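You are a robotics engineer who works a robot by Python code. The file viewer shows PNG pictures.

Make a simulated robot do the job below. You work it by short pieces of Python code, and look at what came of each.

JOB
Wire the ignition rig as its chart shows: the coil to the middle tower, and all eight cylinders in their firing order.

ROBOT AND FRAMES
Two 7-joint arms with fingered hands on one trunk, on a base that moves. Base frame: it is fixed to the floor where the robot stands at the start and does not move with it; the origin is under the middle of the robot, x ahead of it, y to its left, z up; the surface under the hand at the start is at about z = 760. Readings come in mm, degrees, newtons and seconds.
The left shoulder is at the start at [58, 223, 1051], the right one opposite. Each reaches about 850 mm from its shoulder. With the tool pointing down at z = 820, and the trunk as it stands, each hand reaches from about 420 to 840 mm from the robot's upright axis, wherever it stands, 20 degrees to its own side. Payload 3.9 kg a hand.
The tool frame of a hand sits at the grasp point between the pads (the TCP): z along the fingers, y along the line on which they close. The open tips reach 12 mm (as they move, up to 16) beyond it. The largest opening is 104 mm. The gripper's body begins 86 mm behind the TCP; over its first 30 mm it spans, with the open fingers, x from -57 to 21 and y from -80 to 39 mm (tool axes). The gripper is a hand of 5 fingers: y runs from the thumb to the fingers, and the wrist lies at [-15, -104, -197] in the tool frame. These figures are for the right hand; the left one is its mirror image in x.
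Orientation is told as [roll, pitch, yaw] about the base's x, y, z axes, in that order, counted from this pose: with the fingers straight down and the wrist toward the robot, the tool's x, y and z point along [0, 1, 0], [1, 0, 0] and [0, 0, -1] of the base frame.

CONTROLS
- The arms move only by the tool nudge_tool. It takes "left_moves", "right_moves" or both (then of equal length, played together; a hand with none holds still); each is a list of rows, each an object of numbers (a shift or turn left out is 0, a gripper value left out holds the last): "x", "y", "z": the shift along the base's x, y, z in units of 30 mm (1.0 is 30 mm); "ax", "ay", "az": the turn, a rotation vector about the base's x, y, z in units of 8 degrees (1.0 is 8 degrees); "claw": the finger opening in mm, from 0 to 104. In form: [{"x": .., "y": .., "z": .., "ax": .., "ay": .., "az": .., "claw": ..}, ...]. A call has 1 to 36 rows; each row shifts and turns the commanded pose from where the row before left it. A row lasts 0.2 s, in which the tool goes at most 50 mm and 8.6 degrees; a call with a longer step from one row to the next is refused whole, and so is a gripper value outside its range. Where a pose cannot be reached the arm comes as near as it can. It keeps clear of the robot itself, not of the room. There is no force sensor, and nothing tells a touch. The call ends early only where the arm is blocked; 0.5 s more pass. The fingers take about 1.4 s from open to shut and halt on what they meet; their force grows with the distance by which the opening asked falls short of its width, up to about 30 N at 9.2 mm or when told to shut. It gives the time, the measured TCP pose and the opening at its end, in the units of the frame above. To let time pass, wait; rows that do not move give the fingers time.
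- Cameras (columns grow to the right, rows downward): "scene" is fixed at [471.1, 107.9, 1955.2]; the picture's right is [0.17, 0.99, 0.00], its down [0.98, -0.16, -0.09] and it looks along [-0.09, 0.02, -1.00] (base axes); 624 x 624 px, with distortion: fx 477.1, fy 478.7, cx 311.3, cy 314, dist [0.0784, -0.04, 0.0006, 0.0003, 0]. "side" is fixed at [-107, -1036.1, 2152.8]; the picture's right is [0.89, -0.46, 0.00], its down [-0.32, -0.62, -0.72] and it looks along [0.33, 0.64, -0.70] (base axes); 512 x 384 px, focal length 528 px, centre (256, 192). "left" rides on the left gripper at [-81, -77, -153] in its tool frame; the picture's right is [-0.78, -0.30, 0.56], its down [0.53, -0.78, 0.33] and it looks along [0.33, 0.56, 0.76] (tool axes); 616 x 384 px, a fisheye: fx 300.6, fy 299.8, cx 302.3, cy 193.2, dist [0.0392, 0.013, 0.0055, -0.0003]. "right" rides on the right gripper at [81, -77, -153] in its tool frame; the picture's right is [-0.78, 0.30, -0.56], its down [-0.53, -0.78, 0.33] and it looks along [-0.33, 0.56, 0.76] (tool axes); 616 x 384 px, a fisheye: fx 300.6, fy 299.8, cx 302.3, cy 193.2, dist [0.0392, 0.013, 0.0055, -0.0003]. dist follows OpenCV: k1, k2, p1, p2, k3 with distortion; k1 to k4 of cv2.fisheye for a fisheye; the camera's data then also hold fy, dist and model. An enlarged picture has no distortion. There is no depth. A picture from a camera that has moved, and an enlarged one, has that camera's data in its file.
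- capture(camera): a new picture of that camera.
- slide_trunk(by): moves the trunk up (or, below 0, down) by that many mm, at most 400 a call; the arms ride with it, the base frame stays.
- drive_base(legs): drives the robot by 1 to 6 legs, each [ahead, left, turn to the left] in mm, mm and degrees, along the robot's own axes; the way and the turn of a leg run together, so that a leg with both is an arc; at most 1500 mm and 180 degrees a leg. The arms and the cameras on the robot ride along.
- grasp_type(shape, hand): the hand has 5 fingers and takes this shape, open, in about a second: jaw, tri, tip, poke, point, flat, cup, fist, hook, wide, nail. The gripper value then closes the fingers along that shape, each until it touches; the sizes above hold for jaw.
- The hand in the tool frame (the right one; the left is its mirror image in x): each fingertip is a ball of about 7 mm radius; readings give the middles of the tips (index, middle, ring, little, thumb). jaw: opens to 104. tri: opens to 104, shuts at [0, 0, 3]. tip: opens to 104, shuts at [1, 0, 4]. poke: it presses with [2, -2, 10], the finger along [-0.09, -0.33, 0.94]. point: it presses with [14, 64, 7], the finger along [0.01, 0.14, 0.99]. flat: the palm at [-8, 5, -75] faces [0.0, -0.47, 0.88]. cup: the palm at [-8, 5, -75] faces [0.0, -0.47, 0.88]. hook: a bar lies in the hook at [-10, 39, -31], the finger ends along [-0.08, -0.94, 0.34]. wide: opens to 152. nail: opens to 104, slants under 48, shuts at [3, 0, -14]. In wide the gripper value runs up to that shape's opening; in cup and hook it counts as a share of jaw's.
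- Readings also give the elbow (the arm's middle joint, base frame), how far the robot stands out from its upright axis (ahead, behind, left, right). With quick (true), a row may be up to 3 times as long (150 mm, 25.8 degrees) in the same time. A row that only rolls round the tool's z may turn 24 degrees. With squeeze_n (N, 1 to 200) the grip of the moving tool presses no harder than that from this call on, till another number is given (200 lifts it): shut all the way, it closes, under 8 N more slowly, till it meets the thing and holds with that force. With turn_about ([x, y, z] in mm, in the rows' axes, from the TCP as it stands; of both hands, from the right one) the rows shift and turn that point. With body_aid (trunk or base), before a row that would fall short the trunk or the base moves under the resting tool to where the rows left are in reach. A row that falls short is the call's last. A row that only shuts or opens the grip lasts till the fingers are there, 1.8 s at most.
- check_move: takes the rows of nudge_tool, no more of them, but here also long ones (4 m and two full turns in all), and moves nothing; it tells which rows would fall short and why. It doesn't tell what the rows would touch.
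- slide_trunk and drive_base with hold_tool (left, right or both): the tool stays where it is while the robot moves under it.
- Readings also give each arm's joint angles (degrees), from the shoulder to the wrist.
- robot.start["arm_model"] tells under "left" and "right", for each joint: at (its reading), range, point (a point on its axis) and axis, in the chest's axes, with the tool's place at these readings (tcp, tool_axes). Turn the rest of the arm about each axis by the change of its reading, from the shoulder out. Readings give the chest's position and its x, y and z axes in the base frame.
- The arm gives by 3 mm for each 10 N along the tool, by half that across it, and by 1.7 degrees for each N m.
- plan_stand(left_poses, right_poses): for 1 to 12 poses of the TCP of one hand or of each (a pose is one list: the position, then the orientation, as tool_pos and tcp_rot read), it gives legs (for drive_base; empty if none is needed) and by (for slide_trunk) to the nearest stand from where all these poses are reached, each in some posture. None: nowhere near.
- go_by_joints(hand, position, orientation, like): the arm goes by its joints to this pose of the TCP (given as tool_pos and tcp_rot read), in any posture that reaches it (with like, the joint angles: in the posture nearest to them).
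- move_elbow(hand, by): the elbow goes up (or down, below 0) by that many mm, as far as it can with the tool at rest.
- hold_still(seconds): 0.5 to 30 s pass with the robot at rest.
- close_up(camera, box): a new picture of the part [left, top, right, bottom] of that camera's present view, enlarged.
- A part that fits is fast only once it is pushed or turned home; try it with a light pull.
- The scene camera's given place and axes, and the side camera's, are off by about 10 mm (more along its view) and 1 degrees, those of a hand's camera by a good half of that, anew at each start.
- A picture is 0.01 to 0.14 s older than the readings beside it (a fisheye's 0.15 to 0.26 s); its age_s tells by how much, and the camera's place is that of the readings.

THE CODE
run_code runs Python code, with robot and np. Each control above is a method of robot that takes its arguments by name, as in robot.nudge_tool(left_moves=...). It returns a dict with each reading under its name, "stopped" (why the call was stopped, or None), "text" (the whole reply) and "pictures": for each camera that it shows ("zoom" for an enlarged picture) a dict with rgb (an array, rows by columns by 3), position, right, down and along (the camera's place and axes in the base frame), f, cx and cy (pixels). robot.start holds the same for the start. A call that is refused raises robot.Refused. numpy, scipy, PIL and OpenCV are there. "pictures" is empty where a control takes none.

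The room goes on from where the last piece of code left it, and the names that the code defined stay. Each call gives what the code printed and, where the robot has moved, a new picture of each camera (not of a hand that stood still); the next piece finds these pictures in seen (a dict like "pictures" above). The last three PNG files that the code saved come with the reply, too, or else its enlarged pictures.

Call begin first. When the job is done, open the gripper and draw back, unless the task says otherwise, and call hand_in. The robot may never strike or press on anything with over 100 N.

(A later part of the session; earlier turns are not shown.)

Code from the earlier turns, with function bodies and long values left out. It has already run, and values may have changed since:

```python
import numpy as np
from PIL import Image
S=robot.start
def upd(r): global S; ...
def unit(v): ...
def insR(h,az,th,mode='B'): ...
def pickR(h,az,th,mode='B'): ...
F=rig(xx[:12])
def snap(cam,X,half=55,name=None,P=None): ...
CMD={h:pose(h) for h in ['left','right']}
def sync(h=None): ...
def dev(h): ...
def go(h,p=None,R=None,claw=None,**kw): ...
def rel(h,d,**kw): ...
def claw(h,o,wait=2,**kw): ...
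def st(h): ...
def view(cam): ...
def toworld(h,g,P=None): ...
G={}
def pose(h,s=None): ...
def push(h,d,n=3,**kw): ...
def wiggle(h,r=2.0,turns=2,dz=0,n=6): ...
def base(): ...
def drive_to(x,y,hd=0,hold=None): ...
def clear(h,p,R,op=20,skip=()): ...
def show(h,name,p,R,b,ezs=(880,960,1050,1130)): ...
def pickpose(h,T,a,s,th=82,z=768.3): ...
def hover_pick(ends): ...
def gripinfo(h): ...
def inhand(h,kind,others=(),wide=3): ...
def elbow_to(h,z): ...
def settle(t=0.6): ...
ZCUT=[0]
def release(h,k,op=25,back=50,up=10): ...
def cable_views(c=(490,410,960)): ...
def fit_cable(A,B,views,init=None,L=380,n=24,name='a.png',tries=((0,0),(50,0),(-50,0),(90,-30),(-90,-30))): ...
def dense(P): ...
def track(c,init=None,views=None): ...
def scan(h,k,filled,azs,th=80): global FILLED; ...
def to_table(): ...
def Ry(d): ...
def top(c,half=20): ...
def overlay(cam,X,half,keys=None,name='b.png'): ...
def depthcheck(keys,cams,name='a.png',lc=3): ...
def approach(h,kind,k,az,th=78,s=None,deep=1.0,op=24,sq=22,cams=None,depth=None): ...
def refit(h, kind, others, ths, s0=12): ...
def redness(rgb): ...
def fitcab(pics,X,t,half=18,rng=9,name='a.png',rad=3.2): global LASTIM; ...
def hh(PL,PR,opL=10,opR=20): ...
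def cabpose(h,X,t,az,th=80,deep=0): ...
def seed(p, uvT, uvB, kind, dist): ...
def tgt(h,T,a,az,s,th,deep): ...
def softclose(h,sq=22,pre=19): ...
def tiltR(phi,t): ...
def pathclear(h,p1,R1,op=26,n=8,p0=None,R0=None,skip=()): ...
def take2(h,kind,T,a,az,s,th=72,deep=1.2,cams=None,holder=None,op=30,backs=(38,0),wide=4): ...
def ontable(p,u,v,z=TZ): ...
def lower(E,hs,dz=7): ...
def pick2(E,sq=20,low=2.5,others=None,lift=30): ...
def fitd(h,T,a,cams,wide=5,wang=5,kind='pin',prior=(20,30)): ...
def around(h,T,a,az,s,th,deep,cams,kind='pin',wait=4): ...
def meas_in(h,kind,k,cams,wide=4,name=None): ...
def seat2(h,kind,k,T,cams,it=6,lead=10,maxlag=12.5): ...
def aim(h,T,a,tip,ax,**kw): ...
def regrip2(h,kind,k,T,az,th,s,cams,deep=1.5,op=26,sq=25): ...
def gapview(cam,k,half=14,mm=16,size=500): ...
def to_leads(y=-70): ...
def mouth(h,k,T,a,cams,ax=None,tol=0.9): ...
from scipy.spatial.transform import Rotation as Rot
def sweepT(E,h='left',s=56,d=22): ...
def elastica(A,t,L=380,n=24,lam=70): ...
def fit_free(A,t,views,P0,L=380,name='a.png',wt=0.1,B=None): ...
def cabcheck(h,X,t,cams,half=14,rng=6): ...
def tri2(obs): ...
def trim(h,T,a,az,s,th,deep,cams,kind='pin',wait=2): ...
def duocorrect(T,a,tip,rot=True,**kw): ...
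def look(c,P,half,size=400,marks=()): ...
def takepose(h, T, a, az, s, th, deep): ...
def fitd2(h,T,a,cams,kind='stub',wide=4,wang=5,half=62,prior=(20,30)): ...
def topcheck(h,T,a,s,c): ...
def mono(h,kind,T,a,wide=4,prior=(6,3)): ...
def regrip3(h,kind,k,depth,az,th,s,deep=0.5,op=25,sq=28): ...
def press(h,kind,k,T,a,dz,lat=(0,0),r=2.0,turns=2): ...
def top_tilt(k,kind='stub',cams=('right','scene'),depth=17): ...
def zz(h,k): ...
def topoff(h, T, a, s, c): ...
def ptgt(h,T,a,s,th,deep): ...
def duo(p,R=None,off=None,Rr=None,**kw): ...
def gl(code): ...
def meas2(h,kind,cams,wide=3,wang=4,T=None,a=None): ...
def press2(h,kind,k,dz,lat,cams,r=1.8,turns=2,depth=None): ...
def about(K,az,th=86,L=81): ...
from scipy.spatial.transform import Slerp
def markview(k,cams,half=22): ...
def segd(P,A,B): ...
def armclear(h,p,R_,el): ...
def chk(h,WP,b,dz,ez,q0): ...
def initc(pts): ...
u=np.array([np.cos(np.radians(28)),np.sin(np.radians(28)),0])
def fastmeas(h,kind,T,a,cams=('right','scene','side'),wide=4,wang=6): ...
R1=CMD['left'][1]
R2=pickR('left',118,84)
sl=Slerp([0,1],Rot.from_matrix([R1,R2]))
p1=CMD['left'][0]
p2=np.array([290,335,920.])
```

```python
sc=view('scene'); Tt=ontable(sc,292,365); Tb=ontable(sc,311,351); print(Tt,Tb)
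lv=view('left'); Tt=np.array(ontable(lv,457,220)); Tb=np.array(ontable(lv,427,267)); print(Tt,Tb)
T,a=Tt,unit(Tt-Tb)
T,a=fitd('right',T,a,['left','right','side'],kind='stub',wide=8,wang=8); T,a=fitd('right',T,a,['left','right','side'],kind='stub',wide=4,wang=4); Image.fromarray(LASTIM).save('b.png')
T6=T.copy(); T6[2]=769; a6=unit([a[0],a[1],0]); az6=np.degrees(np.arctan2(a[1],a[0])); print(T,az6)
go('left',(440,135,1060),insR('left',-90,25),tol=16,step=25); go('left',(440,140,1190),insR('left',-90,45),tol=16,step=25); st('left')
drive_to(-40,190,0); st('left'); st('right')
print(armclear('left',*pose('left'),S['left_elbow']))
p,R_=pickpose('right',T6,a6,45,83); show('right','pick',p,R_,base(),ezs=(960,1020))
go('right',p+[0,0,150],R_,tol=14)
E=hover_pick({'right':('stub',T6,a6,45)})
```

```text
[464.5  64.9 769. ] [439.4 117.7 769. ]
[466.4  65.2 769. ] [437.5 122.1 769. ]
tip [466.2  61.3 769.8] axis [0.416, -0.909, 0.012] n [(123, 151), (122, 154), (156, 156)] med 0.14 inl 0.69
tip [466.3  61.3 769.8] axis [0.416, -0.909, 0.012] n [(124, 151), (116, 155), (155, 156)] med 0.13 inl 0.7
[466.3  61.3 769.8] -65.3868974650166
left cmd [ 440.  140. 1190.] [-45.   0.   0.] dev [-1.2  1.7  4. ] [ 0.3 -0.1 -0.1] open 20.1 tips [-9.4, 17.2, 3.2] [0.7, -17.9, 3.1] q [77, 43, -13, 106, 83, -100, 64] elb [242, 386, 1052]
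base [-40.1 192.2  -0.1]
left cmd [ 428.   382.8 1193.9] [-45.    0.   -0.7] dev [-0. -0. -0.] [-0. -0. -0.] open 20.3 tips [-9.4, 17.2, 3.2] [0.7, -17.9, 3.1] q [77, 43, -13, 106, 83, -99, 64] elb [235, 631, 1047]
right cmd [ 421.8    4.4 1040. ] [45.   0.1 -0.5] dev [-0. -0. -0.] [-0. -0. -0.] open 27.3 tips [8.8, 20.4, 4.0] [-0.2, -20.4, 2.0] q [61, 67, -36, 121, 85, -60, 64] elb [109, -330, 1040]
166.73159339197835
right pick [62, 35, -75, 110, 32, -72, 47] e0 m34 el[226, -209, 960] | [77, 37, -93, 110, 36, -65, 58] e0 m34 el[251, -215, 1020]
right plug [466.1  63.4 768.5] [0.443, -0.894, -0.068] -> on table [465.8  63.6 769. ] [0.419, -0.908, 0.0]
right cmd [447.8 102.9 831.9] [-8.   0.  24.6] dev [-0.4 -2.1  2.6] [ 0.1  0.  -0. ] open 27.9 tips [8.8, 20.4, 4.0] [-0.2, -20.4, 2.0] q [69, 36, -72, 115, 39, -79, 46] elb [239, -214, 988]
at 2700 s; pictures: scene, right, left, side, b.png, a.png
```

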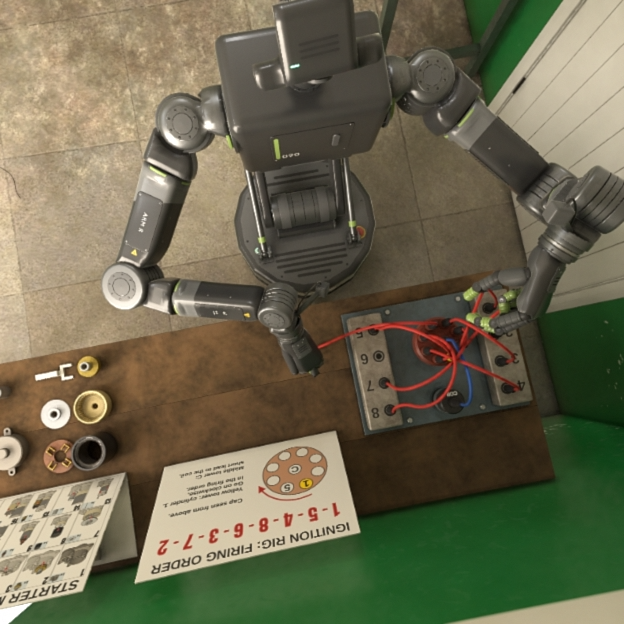

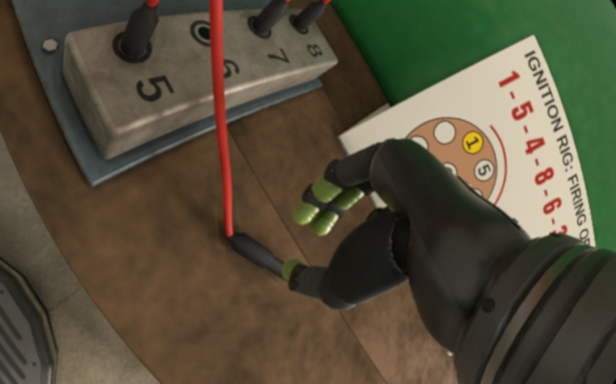

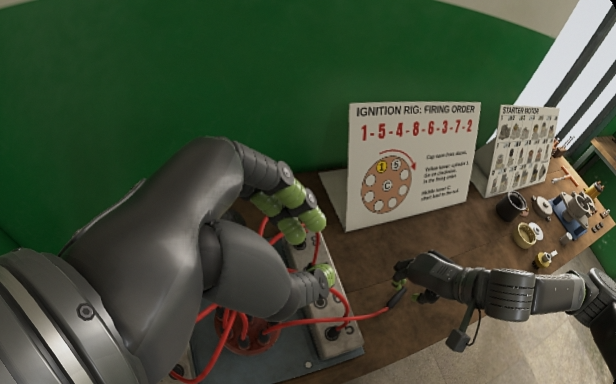

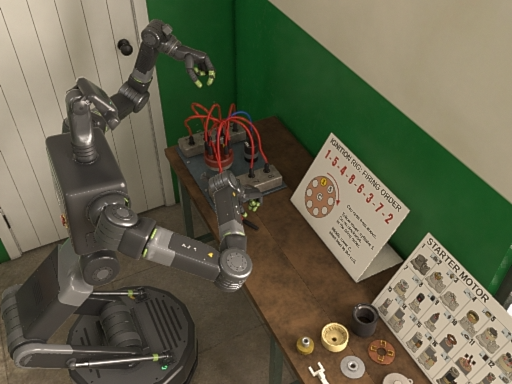

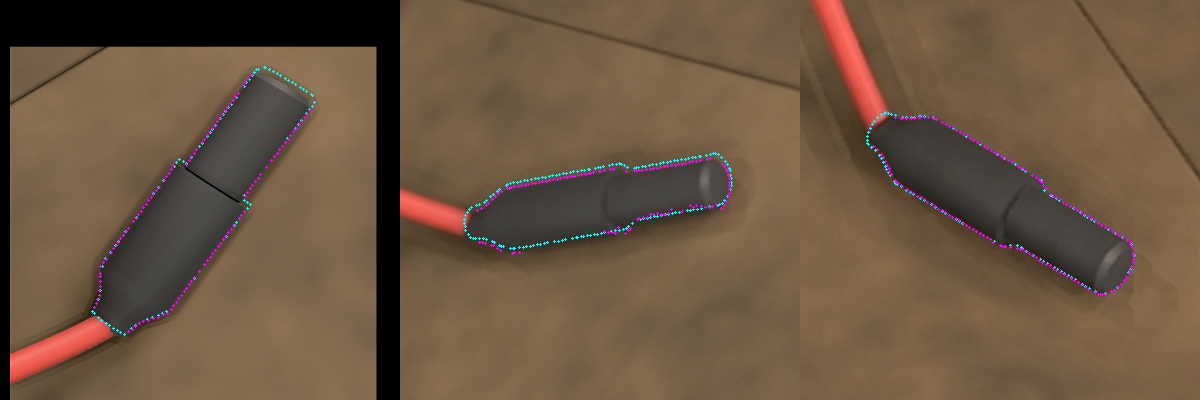

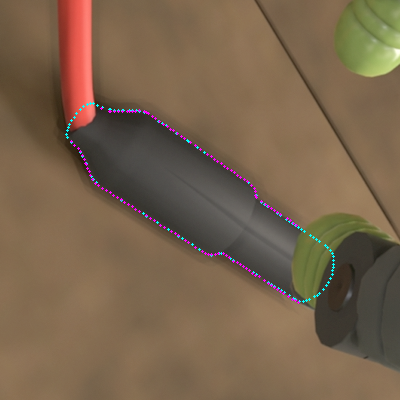

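```python
k_,T,a,s_=E['right']
pick2({'right':('stub',T,a,46,82)},sq=18,lift=25); im=LASTIM
for p,az,th in [((425,110,870),-80,86),((412,130,970),-90,100),((410,190,1080),-92,112)]:
    go('right',p,pickR('right',az,th),tol=14,step=22,dstep=7)
st('right'); inhand('right','stub'); Image.fromarray(np.hstack([im,LASTIM])).save('a.png')
c=np.array([430,310,1000.])
Image.fromarray(np.hstack([snap('left',c,120)['rgb'],snap('right',c,130)['rgb']])).save('b.png')
```

```text
right cmd [447.5 106.9 769.4] [-8.   0.  24.7] dev [0.5 0.4 3.4] [ 0.3 -0.3 -0. ] open 25.4 tips [8.0, 18.3, 3.5] [-0.6, -21.0, 2.5] q [63, 35, -76, 110, 31, -73, 48] elb [232, -206, 962]
    s=46.6 out=0.2 side=-1.2 theta=82
right cmd [447.5 106.9 794.4] [-8.   0.  24.7] dev [ 0.8 -0.6 -0.2] [ 0.1 -0.  -0.2] open 12.2 tips [8.9, 14.2, 5.0] [0.4, -12.3, 2.3] q [65, 35, -75, 112, 34, -75, 47] elb [237, -208, 973]
  in hand right [-46.2  -0.2  11.7] [-0.978, -0.003, 0.21] s=46.9 out=-1.8 side=0.9 theta=78
right cmd [ 410.  190. 1080.] [22.  0. -2.] dev [ 0.6  2.5 -2.9] [-0.1  0.   0.1] open 12.2 tips [8.9, 14.2, 5.0] [0.4, -12.3, 2.3] q [91, 23, -55, 116, 61, -101, 88] elb [301, -148, 1095]
  in hand right [-46.    0.2  11.9] [-0.976, 0.006, 0.216] s=46.7 out=-1.9 side=0.9 theta=77
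at 2712 s; pictures: scene, right, side, a.png, b.png
```

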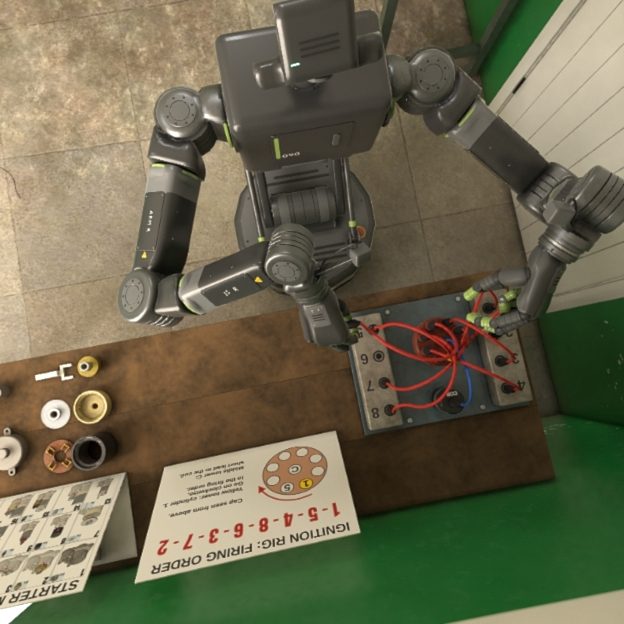

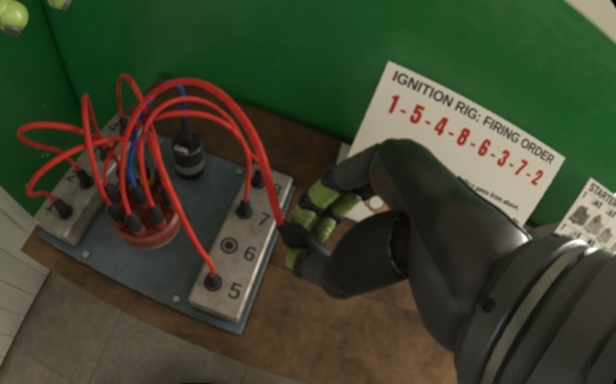

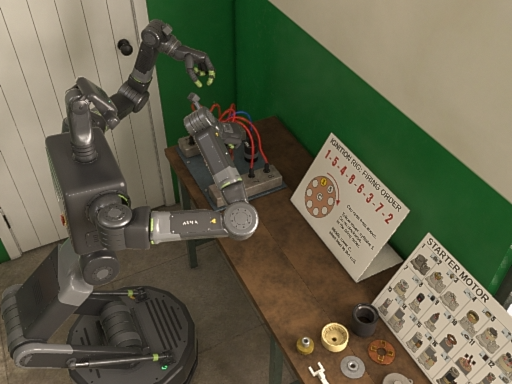

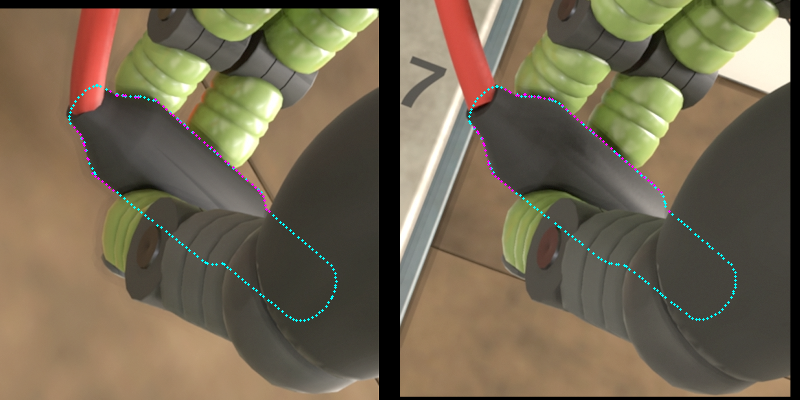

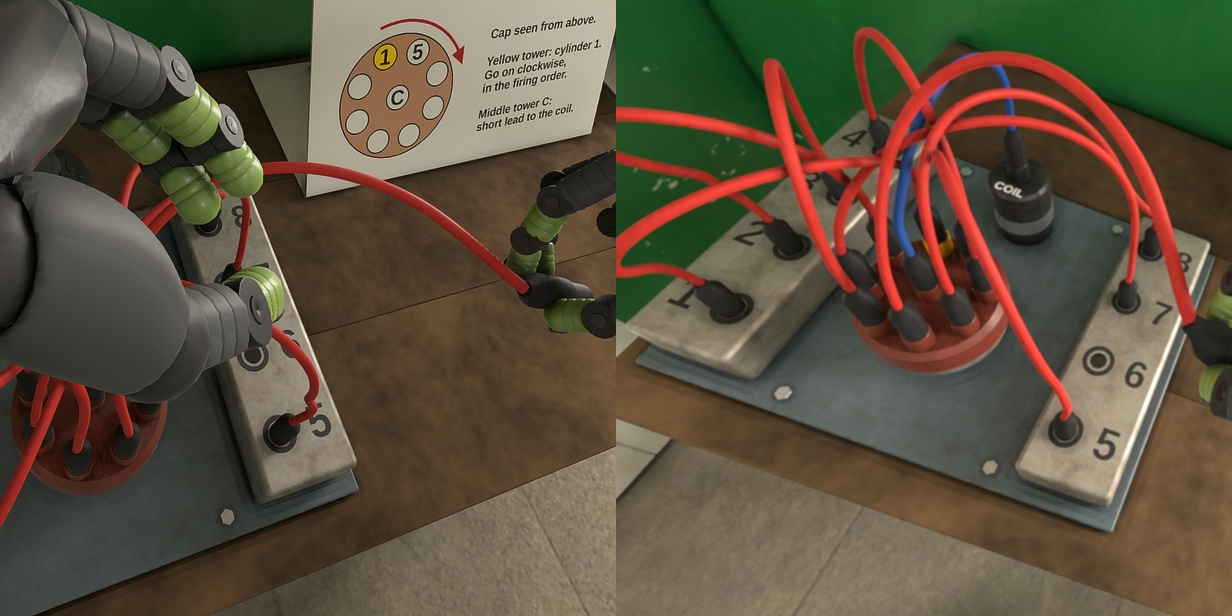

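```python
for p,az,th in [((460,205,1030),-90,135),((483,240,950),-90,158)]:
    go('right',p,pickR('right',az,th),tol=14,step=22,dstep=7)
elbow_to('right',930)
R_=insR('right',88,78); T0,a0=G['right']; p=F['w6']+[0,0,14]-R_@T0; print(p,R_@a0,clear('right',p,R_,op=12,skip=('w6',)))
go('right',p+[0,-4,25],R_,tol=14,step=15); go('right',p,R_,tol=14,step=12); settle(0.5); st('right')
cams=['right','scene','side']
T,a=meas2('right','stub',cams,wide=4,wang=6); print(T-F['w6'],np.round(a,2).tolist(),gripinfo('right')); Image.fromarray(LASTIM).save('a.png')
```

```text
right elbow [218.0, -194.8, 934.9] [ 56.  32. -57. 108.  44. -35.  92.]
[483.4 271.5 876.9] [ 0.  0. -1.] [('headR', 28.3), ('cab5', 28.8), ('w7', 30.6), ('w5', 31.3)]
right cmd [483.4 271.5 876.9] [78.  0. -2.] dev [-0.4 -1.2 -0.8] [-0.1  0.3 -0.2] open 12.3 tips [7.4, 13.9, 3.8] [-1.3, -11.5, 2.8] q [42, 24, -55, 98, 34, -20, 92] elb [181, -158, 871]
tip [481.4 272.  827.8] axis [-0.036, -0.005, -0.999] n [(65, 68), (75, 114), (87, 107)] med 0.16 inl 0.66
[-2.2 -1.6 12.4] [-0.04, -0.0, -1.0] s=47.5 out=-1.6 side=1.0 theta=78
at 2719 s; pictures: scene, right, side, a.png
```

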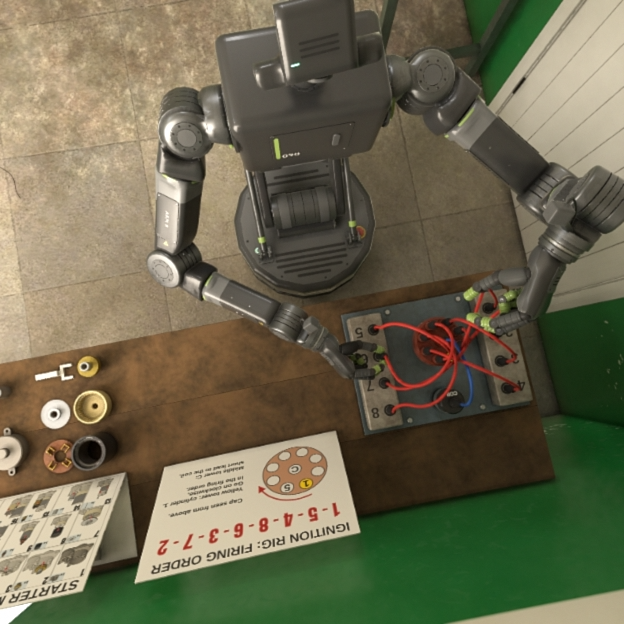

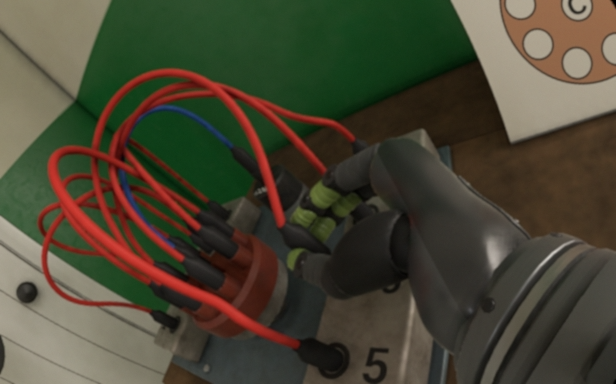

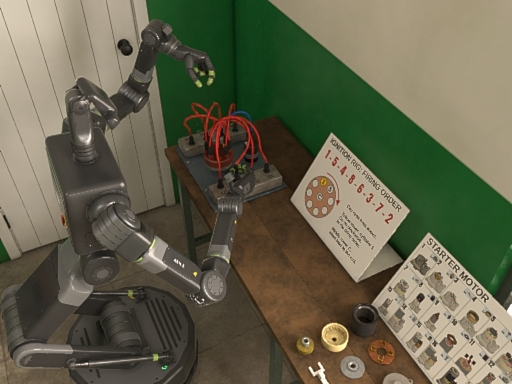

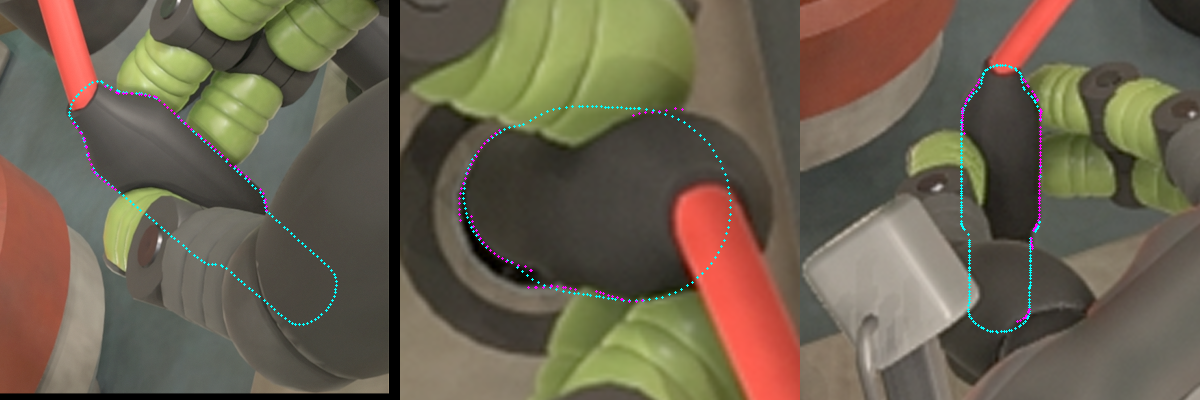

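```python
e=T-F['w6']; push('right',[-e[0],-e[1],-e[2]+4],n=3); settle(0.5); st('right')
T,a=toworld('right',G['right'])
T,a=meas2('right','stub',cams,T=T,a=unit(a+[0,-0.06,0]),wide=3,wang=5); print(T-F['w6'],np.round(a,2).tolist(),gripinfo('right')); Image.fromarray(LASTIM).save('a.png')
Image.fromarray(markview('w6',['scene','left'],14)).save('b.png')
```

```text
right cmd [485.6 273.2 868.4] [78.  0. -2.] dev [ 0.7 -0.1 -0. ] [-0.1  0.2 -0.1] open 12.3 tips [7.4, 13.9, 3.8] [-1.3, -11.5, 2.8] q [42, 24, -56, 96, 34, -18, 92] elb [180, -152, 866]
tip [484.7 273.3 818.7] axis [-0.065, -0.073, -0.995] n [(57, 61), (89, 105), (47, 67)] med 0.15 inl 0.67
[ 1.1 -0.2  3.3] [-0.07, -0.07, -1.0] s=49.0 out=0.4 side=2.5 theta=82
at 2720 s; pictures: scene, right, side, a.png, b.png
```

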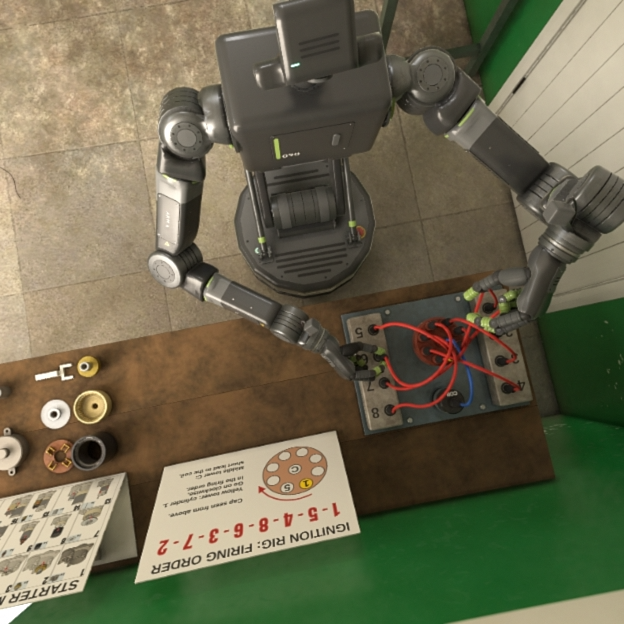

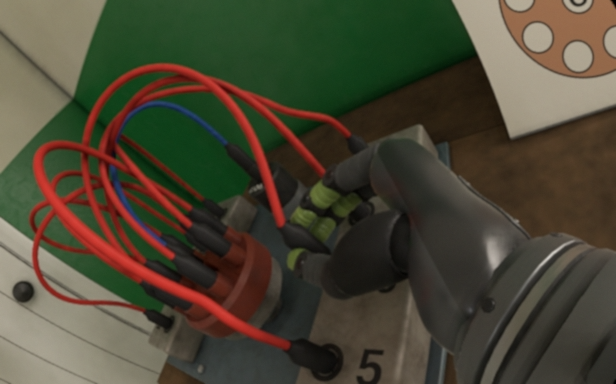

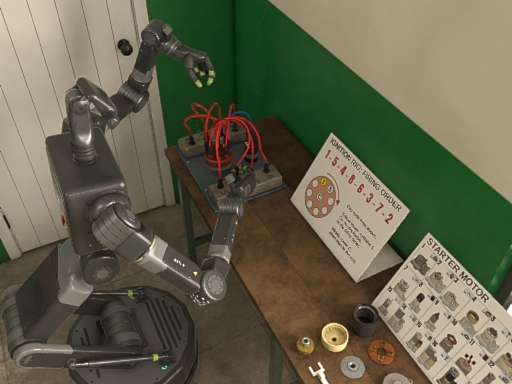

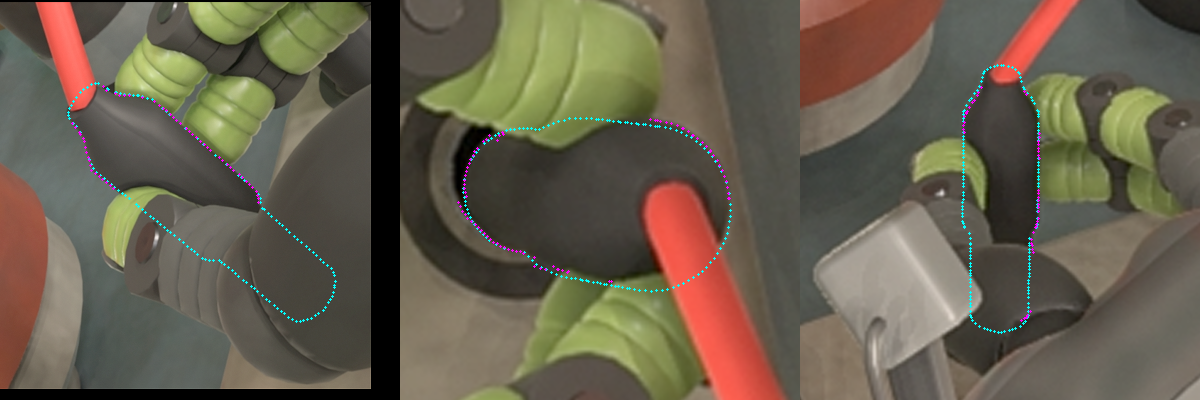

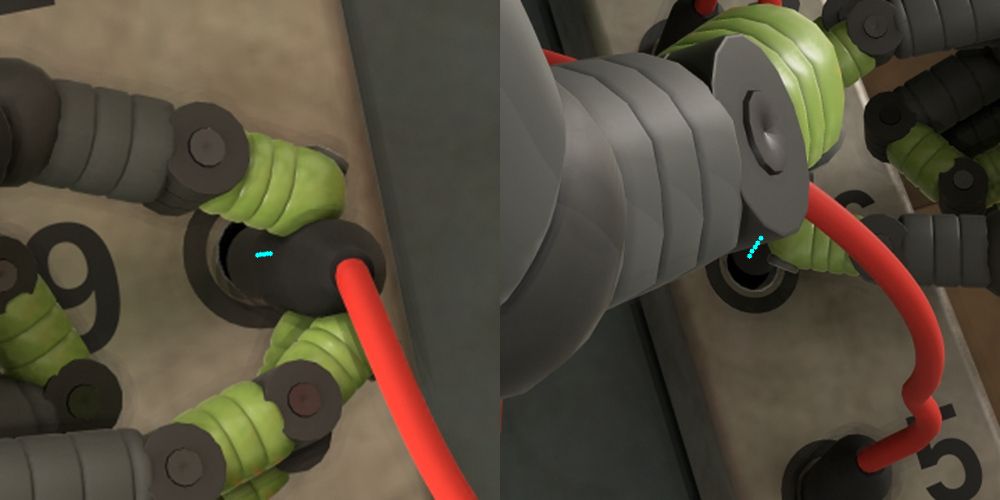

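```python
push('right',[-1.2,0,-1.5],n=2); push('right',[-0.2,-0.2,-3],n=2); wiggle('right',0.7,1,dz=5,n=8); settle(0.5); st('right'); ZCUT[0]=F['w6'][2]+0.5
T,a=meas2('right','stub',cams,wide=3,wang=4); print(T-F['w6'],np.round(a,2).tolist(),gripinfo('right')); Image.fromarray(LASTIM).save('a.png')
```

```text
right cmd [484.2 273.  858.9] [78.  0. -2.] dev [ 2.   0.  -1.5] [-0.1  0.1 -0.1] open 12.2 tips [7.4, 13.9, 3.8] [-0.8, -13.0, 2.2] q [41, 24, -56, 95, 34, -17, 91] elb [180, -153, 866]
tip [484.  274.2 807.8] axis [-0.067, -0.062, -0.996] n [(55, 56), (40, 61), (43, 55)] med 0.2 inl 0.6
[ 0.4  0.6 -7.5] [-0.07, -0.06, -1.0] s=48.9 out=0.8 side=1.9 theta=82
at 2724 s; pictures: scene, right, side, a.png
```

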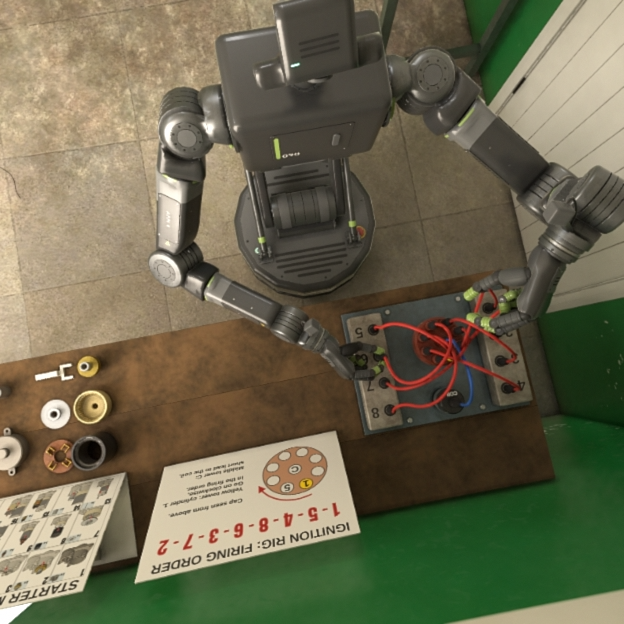

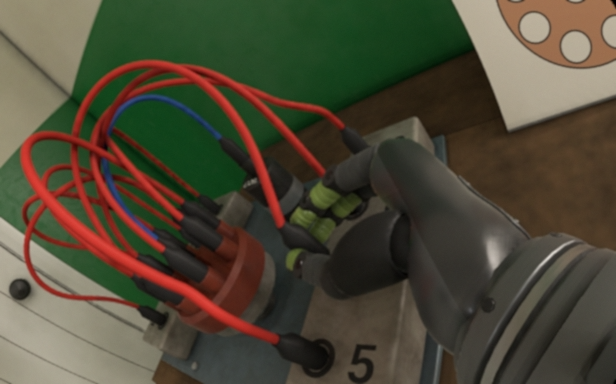

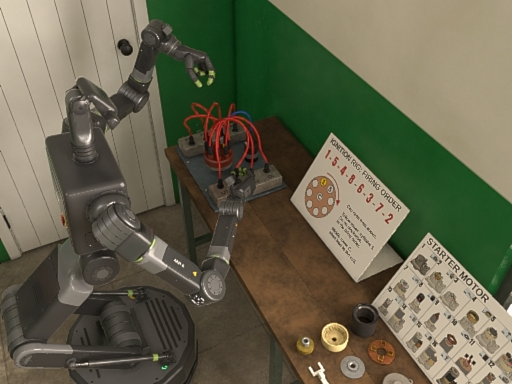

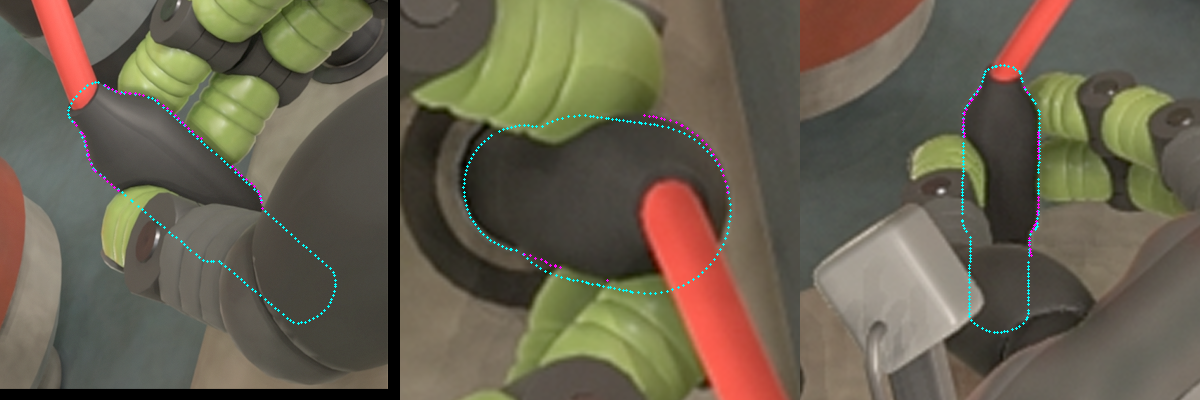

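```python
claw('right',0,squeeze_n=12,wait=0)
go('right',CMD['right'][0]+[-2,-3,-3],insR('right',88,75),tol=14,step=1.5,dstep=1)
go('right',CMD['right'][0]+[0,0,-8],insR('right',88,69),tol=14,step=1.5,dstep=1); settle(0.5); st('right')
T,a=meas2('right','stub',cams,T=F['w6']-[0,0,16],a=np.array([0,0,-1.]),wide=4,wang=4); print(T-F['w6'],np.round(a,2).tolist(),gripinfo('right')); Image.fromarray(LASTIM).save('a.png')
```

```text
right opening 11.2 [9.0, 14.4, 3.6] [-0.8, -13.0, 2.2]
right cmd [482.2 270.  847.9] [69.  0. -2.] dev [ 0.3 -0.1 -0.2] [ 0.1 -0.  -0.1] open 11.4 tips [8.2, 13.6, 3.0] [-0.2, -12.2, 2.6] q [43, 25, -58, 98, 31, -26, 91] elb [187, -156, 875]
tip [485.3 275.5 797.3] axis [0.03, 0.015, -0.999] n [(58, 61), (54, 94), (34, 47)] med 0.14 inl 0.63
[  1.6   2.  -18. ] [0.03, 0.02, -1.0] s=49.2 out=1.5 side=2.1 theta=68
at 2728 s; pictures: scene, right, side, a.png
```

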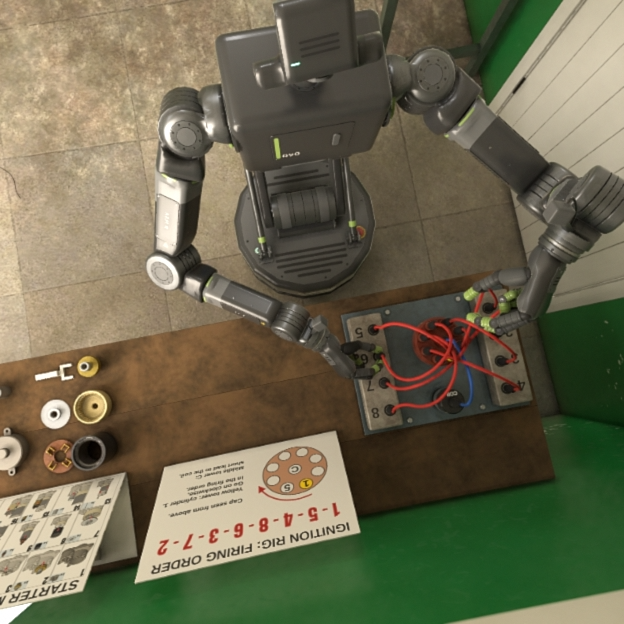

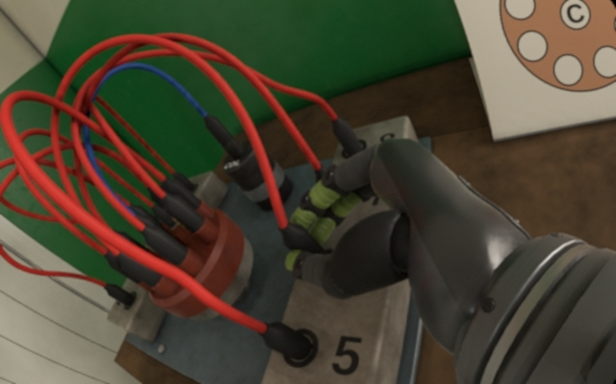

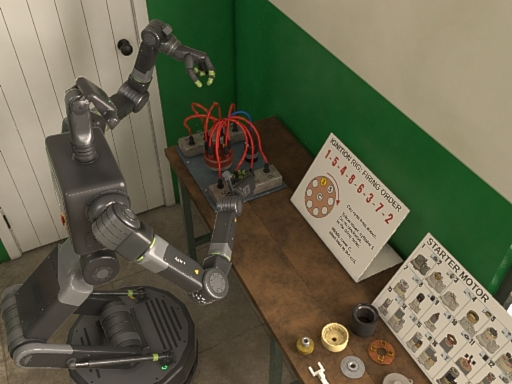

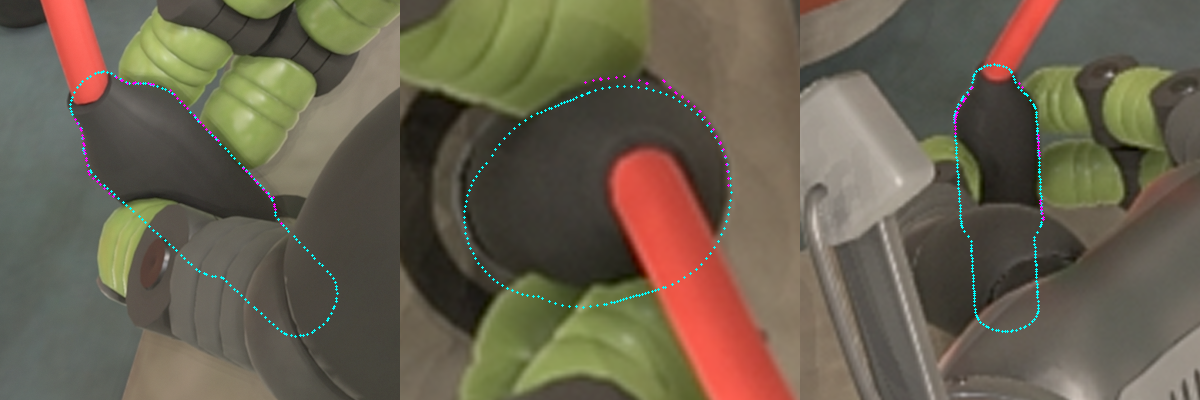

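```python
claw('right',0,squeeze_n=27,wait=1)
T,a=press2('right','stub','w6',12,(0.8,0.5),cams,r=2.2); im=LASTIM
T,a=press2('right','stub','w6',min(7,max(0,11-dev('right')[0][2]+max(0,28.3-(F['w6']-T)[2])*0.6)),(0,0),cams,r=2.4); st('right'); Image.fromarray(np.vstack([im,LASTIM])).save('a.png')
```

```text
right opening 9.7 [8.7, 13.6, 4.3] [-0.5, -11.3, 2.6]
tip [484.4 274.1 795.3] axis [0.005, -0.009, -1.0] n [(47, 57), (51, 84), (34, 46)] med 0.21 inl 0.61
>>> depth 20.1 [0.8 0.5] hand z 27.3 lag [-0.3, -2.0, 6.8] s=46.1 out=2.7 side=2.2 theta=70 open 8.6
tip [485.3 274.3 790.3] axis [0.025, 0.026, -0.999] n [(59, 59), (38, 105), (50, 52)] med 0.15 inl 0.76
>>> depth 25.0 [1.7 0.7] hand z 19.5 lag [0.3, -2.9, 6.0] s=43.4 out=2.2 side=1.7 theta=68 open 8.7
right cmd [483.  270.5 828.9] [69.  0. -2.] dev [ 0.3 -2.9  6. ] [ 0.3 -0.7  0. ] open 8.7 tips [10.1, 12.8, 3.7] [2.5, -12.3, 3.2] q [43, 25, -58, 96, 30, -23, 91] elb [185, -154, 874]
at 2739 s; pictures: scene, right, side, a.png
```

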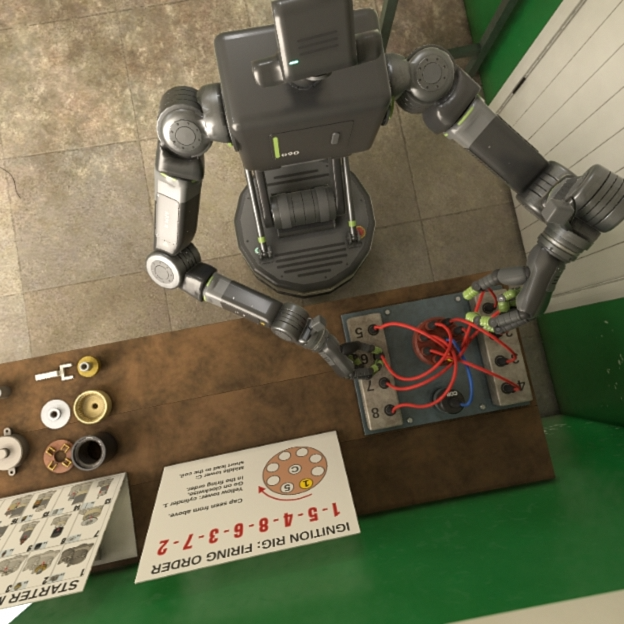

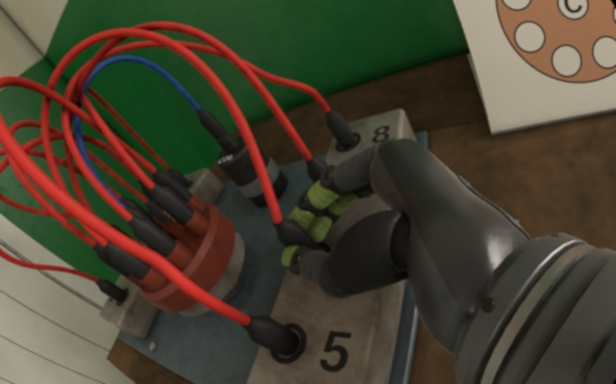

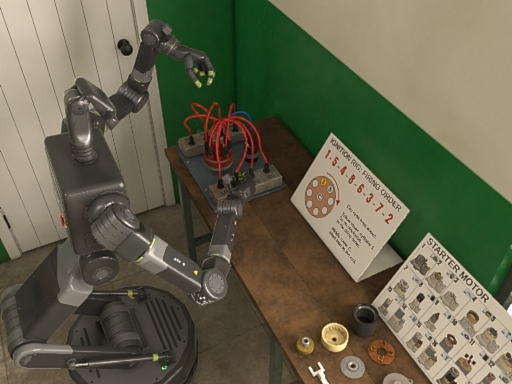

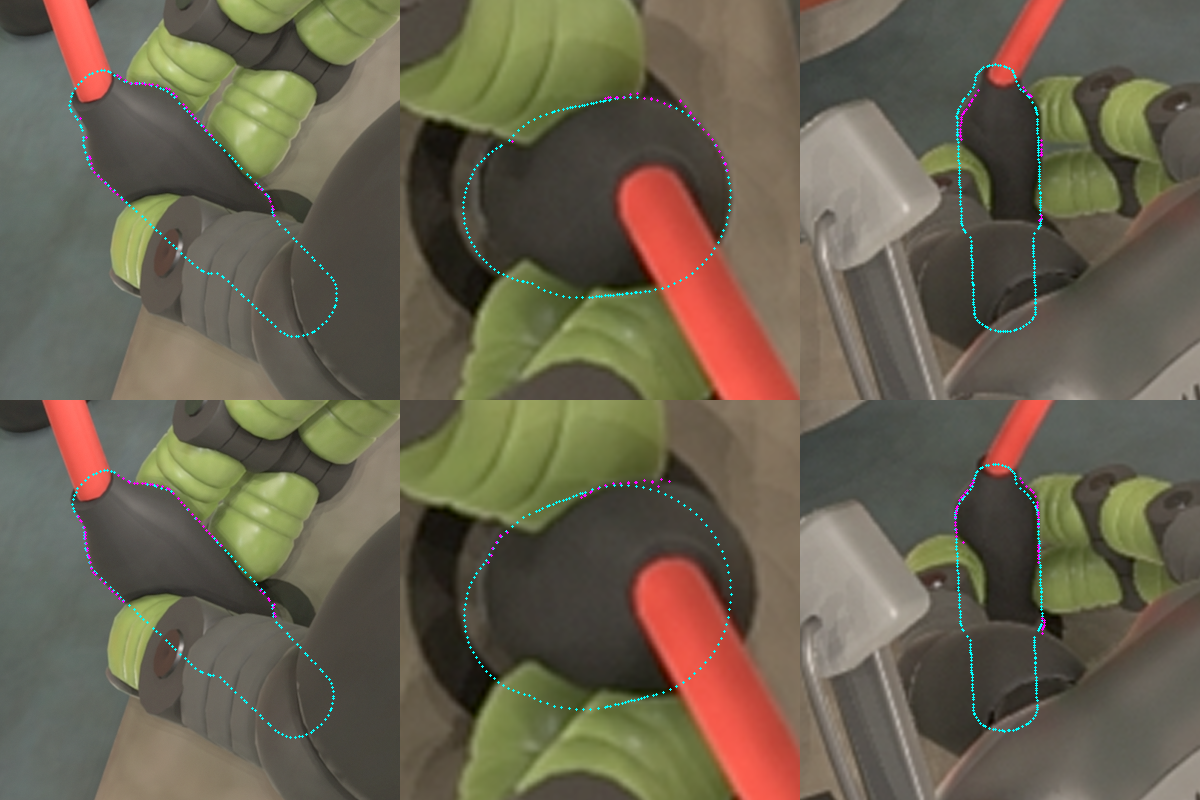

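```python
T,a=regrip3('right','stub','w6',24.5,88,66,49,deep=1.0,op=24,sq=27); st('right'); im0=Image.open('a.png').copy(); im0.save('b.png')
T,a=press2('right','stub','w6',13,(0.3,0.8),cams,r=2.4); Image.fromarray(LASTIM).save('a.png')
```

```text
right opening 24.4 [9.1, 18.9, 4.0] [0.1, -19.1, 3.6]
  open: s=47.0 out=-1.9 side=-0.3 theta=65 plug [ -1.   -1.4 -23.5] [0.01, 0.01, -1.0] need [-0.3 -1.   1.5] dev [-0.9 -0.9 -1.5]
  open: s=48.4 out=-1.1 side=-1.1 theta=65 plug [ -1.6  -0.3 -22.4] [0.01, 0.01, -1.0] need [-1.1 -0.2  0.2] dev [-0.6  0.1 -0.5]
  open: s=49.0 out=-0.4 side=-0.8 theta=65 plug [  0.5  -0.  -22.4] [0.01, 0.01, -1.0] need [-0.8  0.6 -0.4] dev [ 2.1 -0.3  0. ]
right opening 13.4 [7.8, 11.9, 3.7] [-0.1, -15.5, 1.4]
right opening 7.9 [13.1, 7.8, 4.0] [-1.9, -12.8, 2.4]
  shut: s=51.0 out=-0.7 side=-1.2 theta=65 plug [  0.4  -1.7 -24.5] [-0.0, 0.01, -1.0] dev (array([ 3. , -1.6, -0.2]), array([-0. , -0.3, -0.1]))
right cmd [483.2 270.2 843.5] [66.  0. -2.] dev [ 3.  -1.6 -0.2] [-0.  -0.3 -0.1] open 4.3 tips [14.1, 6.8, 4.0] [-1.4, -12.6, 2.9] q [45, 25, -59, 98, 30, -28, 91] elb [192, -158, 881]
tip [486.1 276.4 783.4] axis [0.022, 0.022, -1.0] n [(34, 38), (38, 58), (26, 28)] med 0.22 inl 0.55
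>>> depth 32.0 [2.5 2.8] hand z 20.8 lag [0.5, -2.7, 5.7] s=51.5 out=3.7 side=1.8 theta=65 open 3.5
at 2752 s; pictures: scene, right, side, b.png, a.png
```

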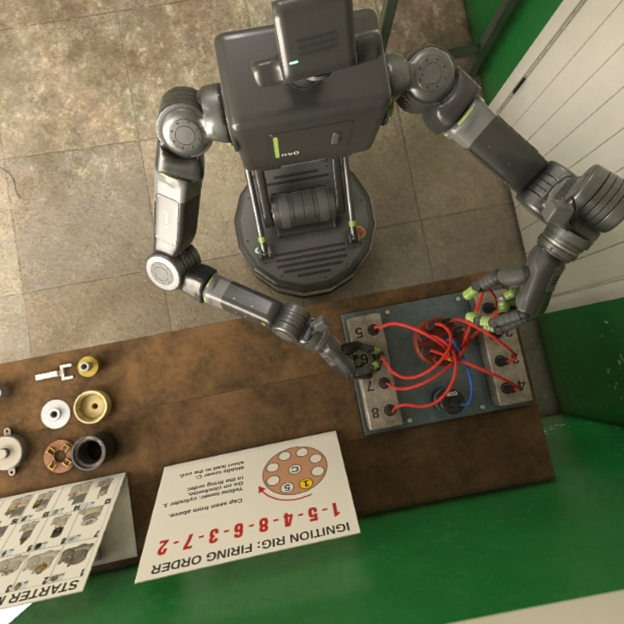

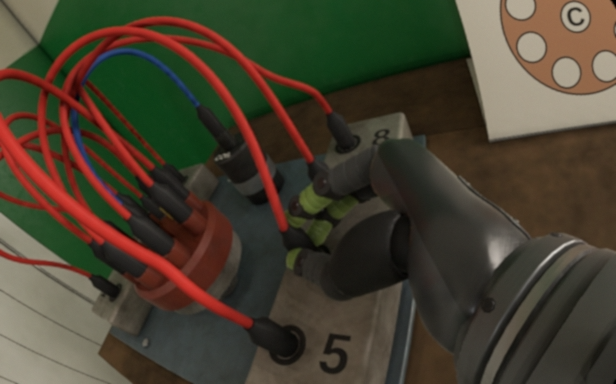

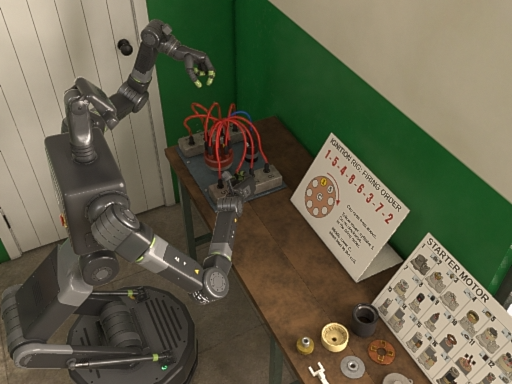

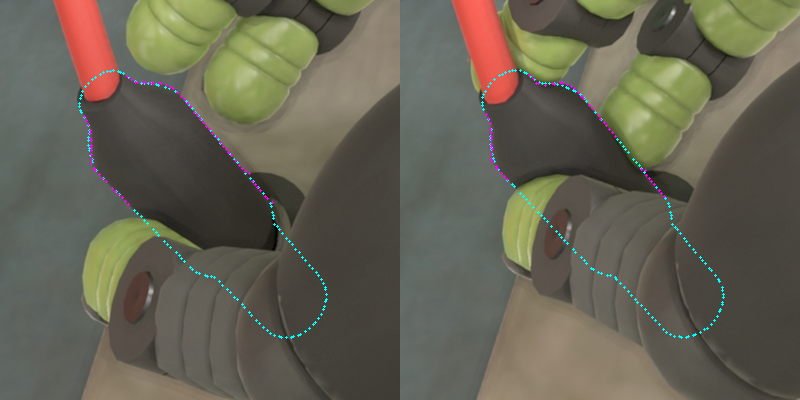

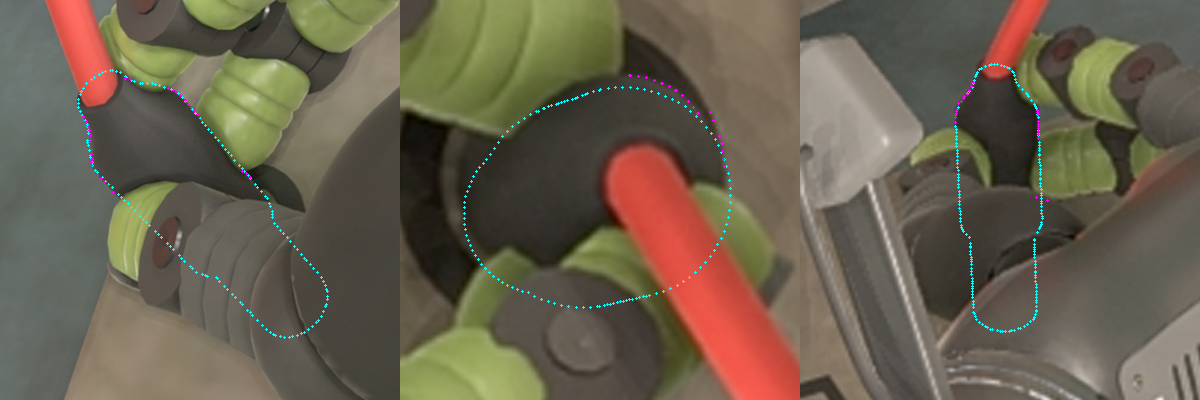

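```python
wiggle('right',1.5,1,dz=4,n=8); settle(0.5); print(zz('right','w6'))
push('right',[0,0,8.5],n=3); release('right','w6',op=27,back=60,up=20); ZCUT[0]=0
p=[487,150,872]; R_=insR('right',90,88); print(pathclear('right',p,R_)); go('right',p,R_,tol=14,step=15); settle(0.5); st('right')
Image.fromarray(np.hstack([gapview('right',k) for k in ('w5','w6','w7')])).save('b.png')
Image.fromarray(snap('scene',(500,410,900),90)['rgb']).save('a.png')
```

```text
hand z 20.5 lag [0.5, -2.4, 9.4]
right opening 28.2 [9.7, 20.9, 4.2] [-0.4, -22.3, 3.0]
('headR', 27.3)
right cmd [487. 150. 872.] [88.  0.  0.] dev [-0.   1.2 -1.7] [ 0.   0.2 -0.3] open 27.6 tips [9.3, 19.3, 4.3] [-0.4, -22.3, 3.0] q [60, 46, -85, 94, 56, 17, 95] elb [190, -255, 968]
w5 elev 27 dist 317
w6 elev 26 dist 327
w7 elev 25 dist 349
at 2762 s; pictures: scene, right, side, b.png, a.png
```

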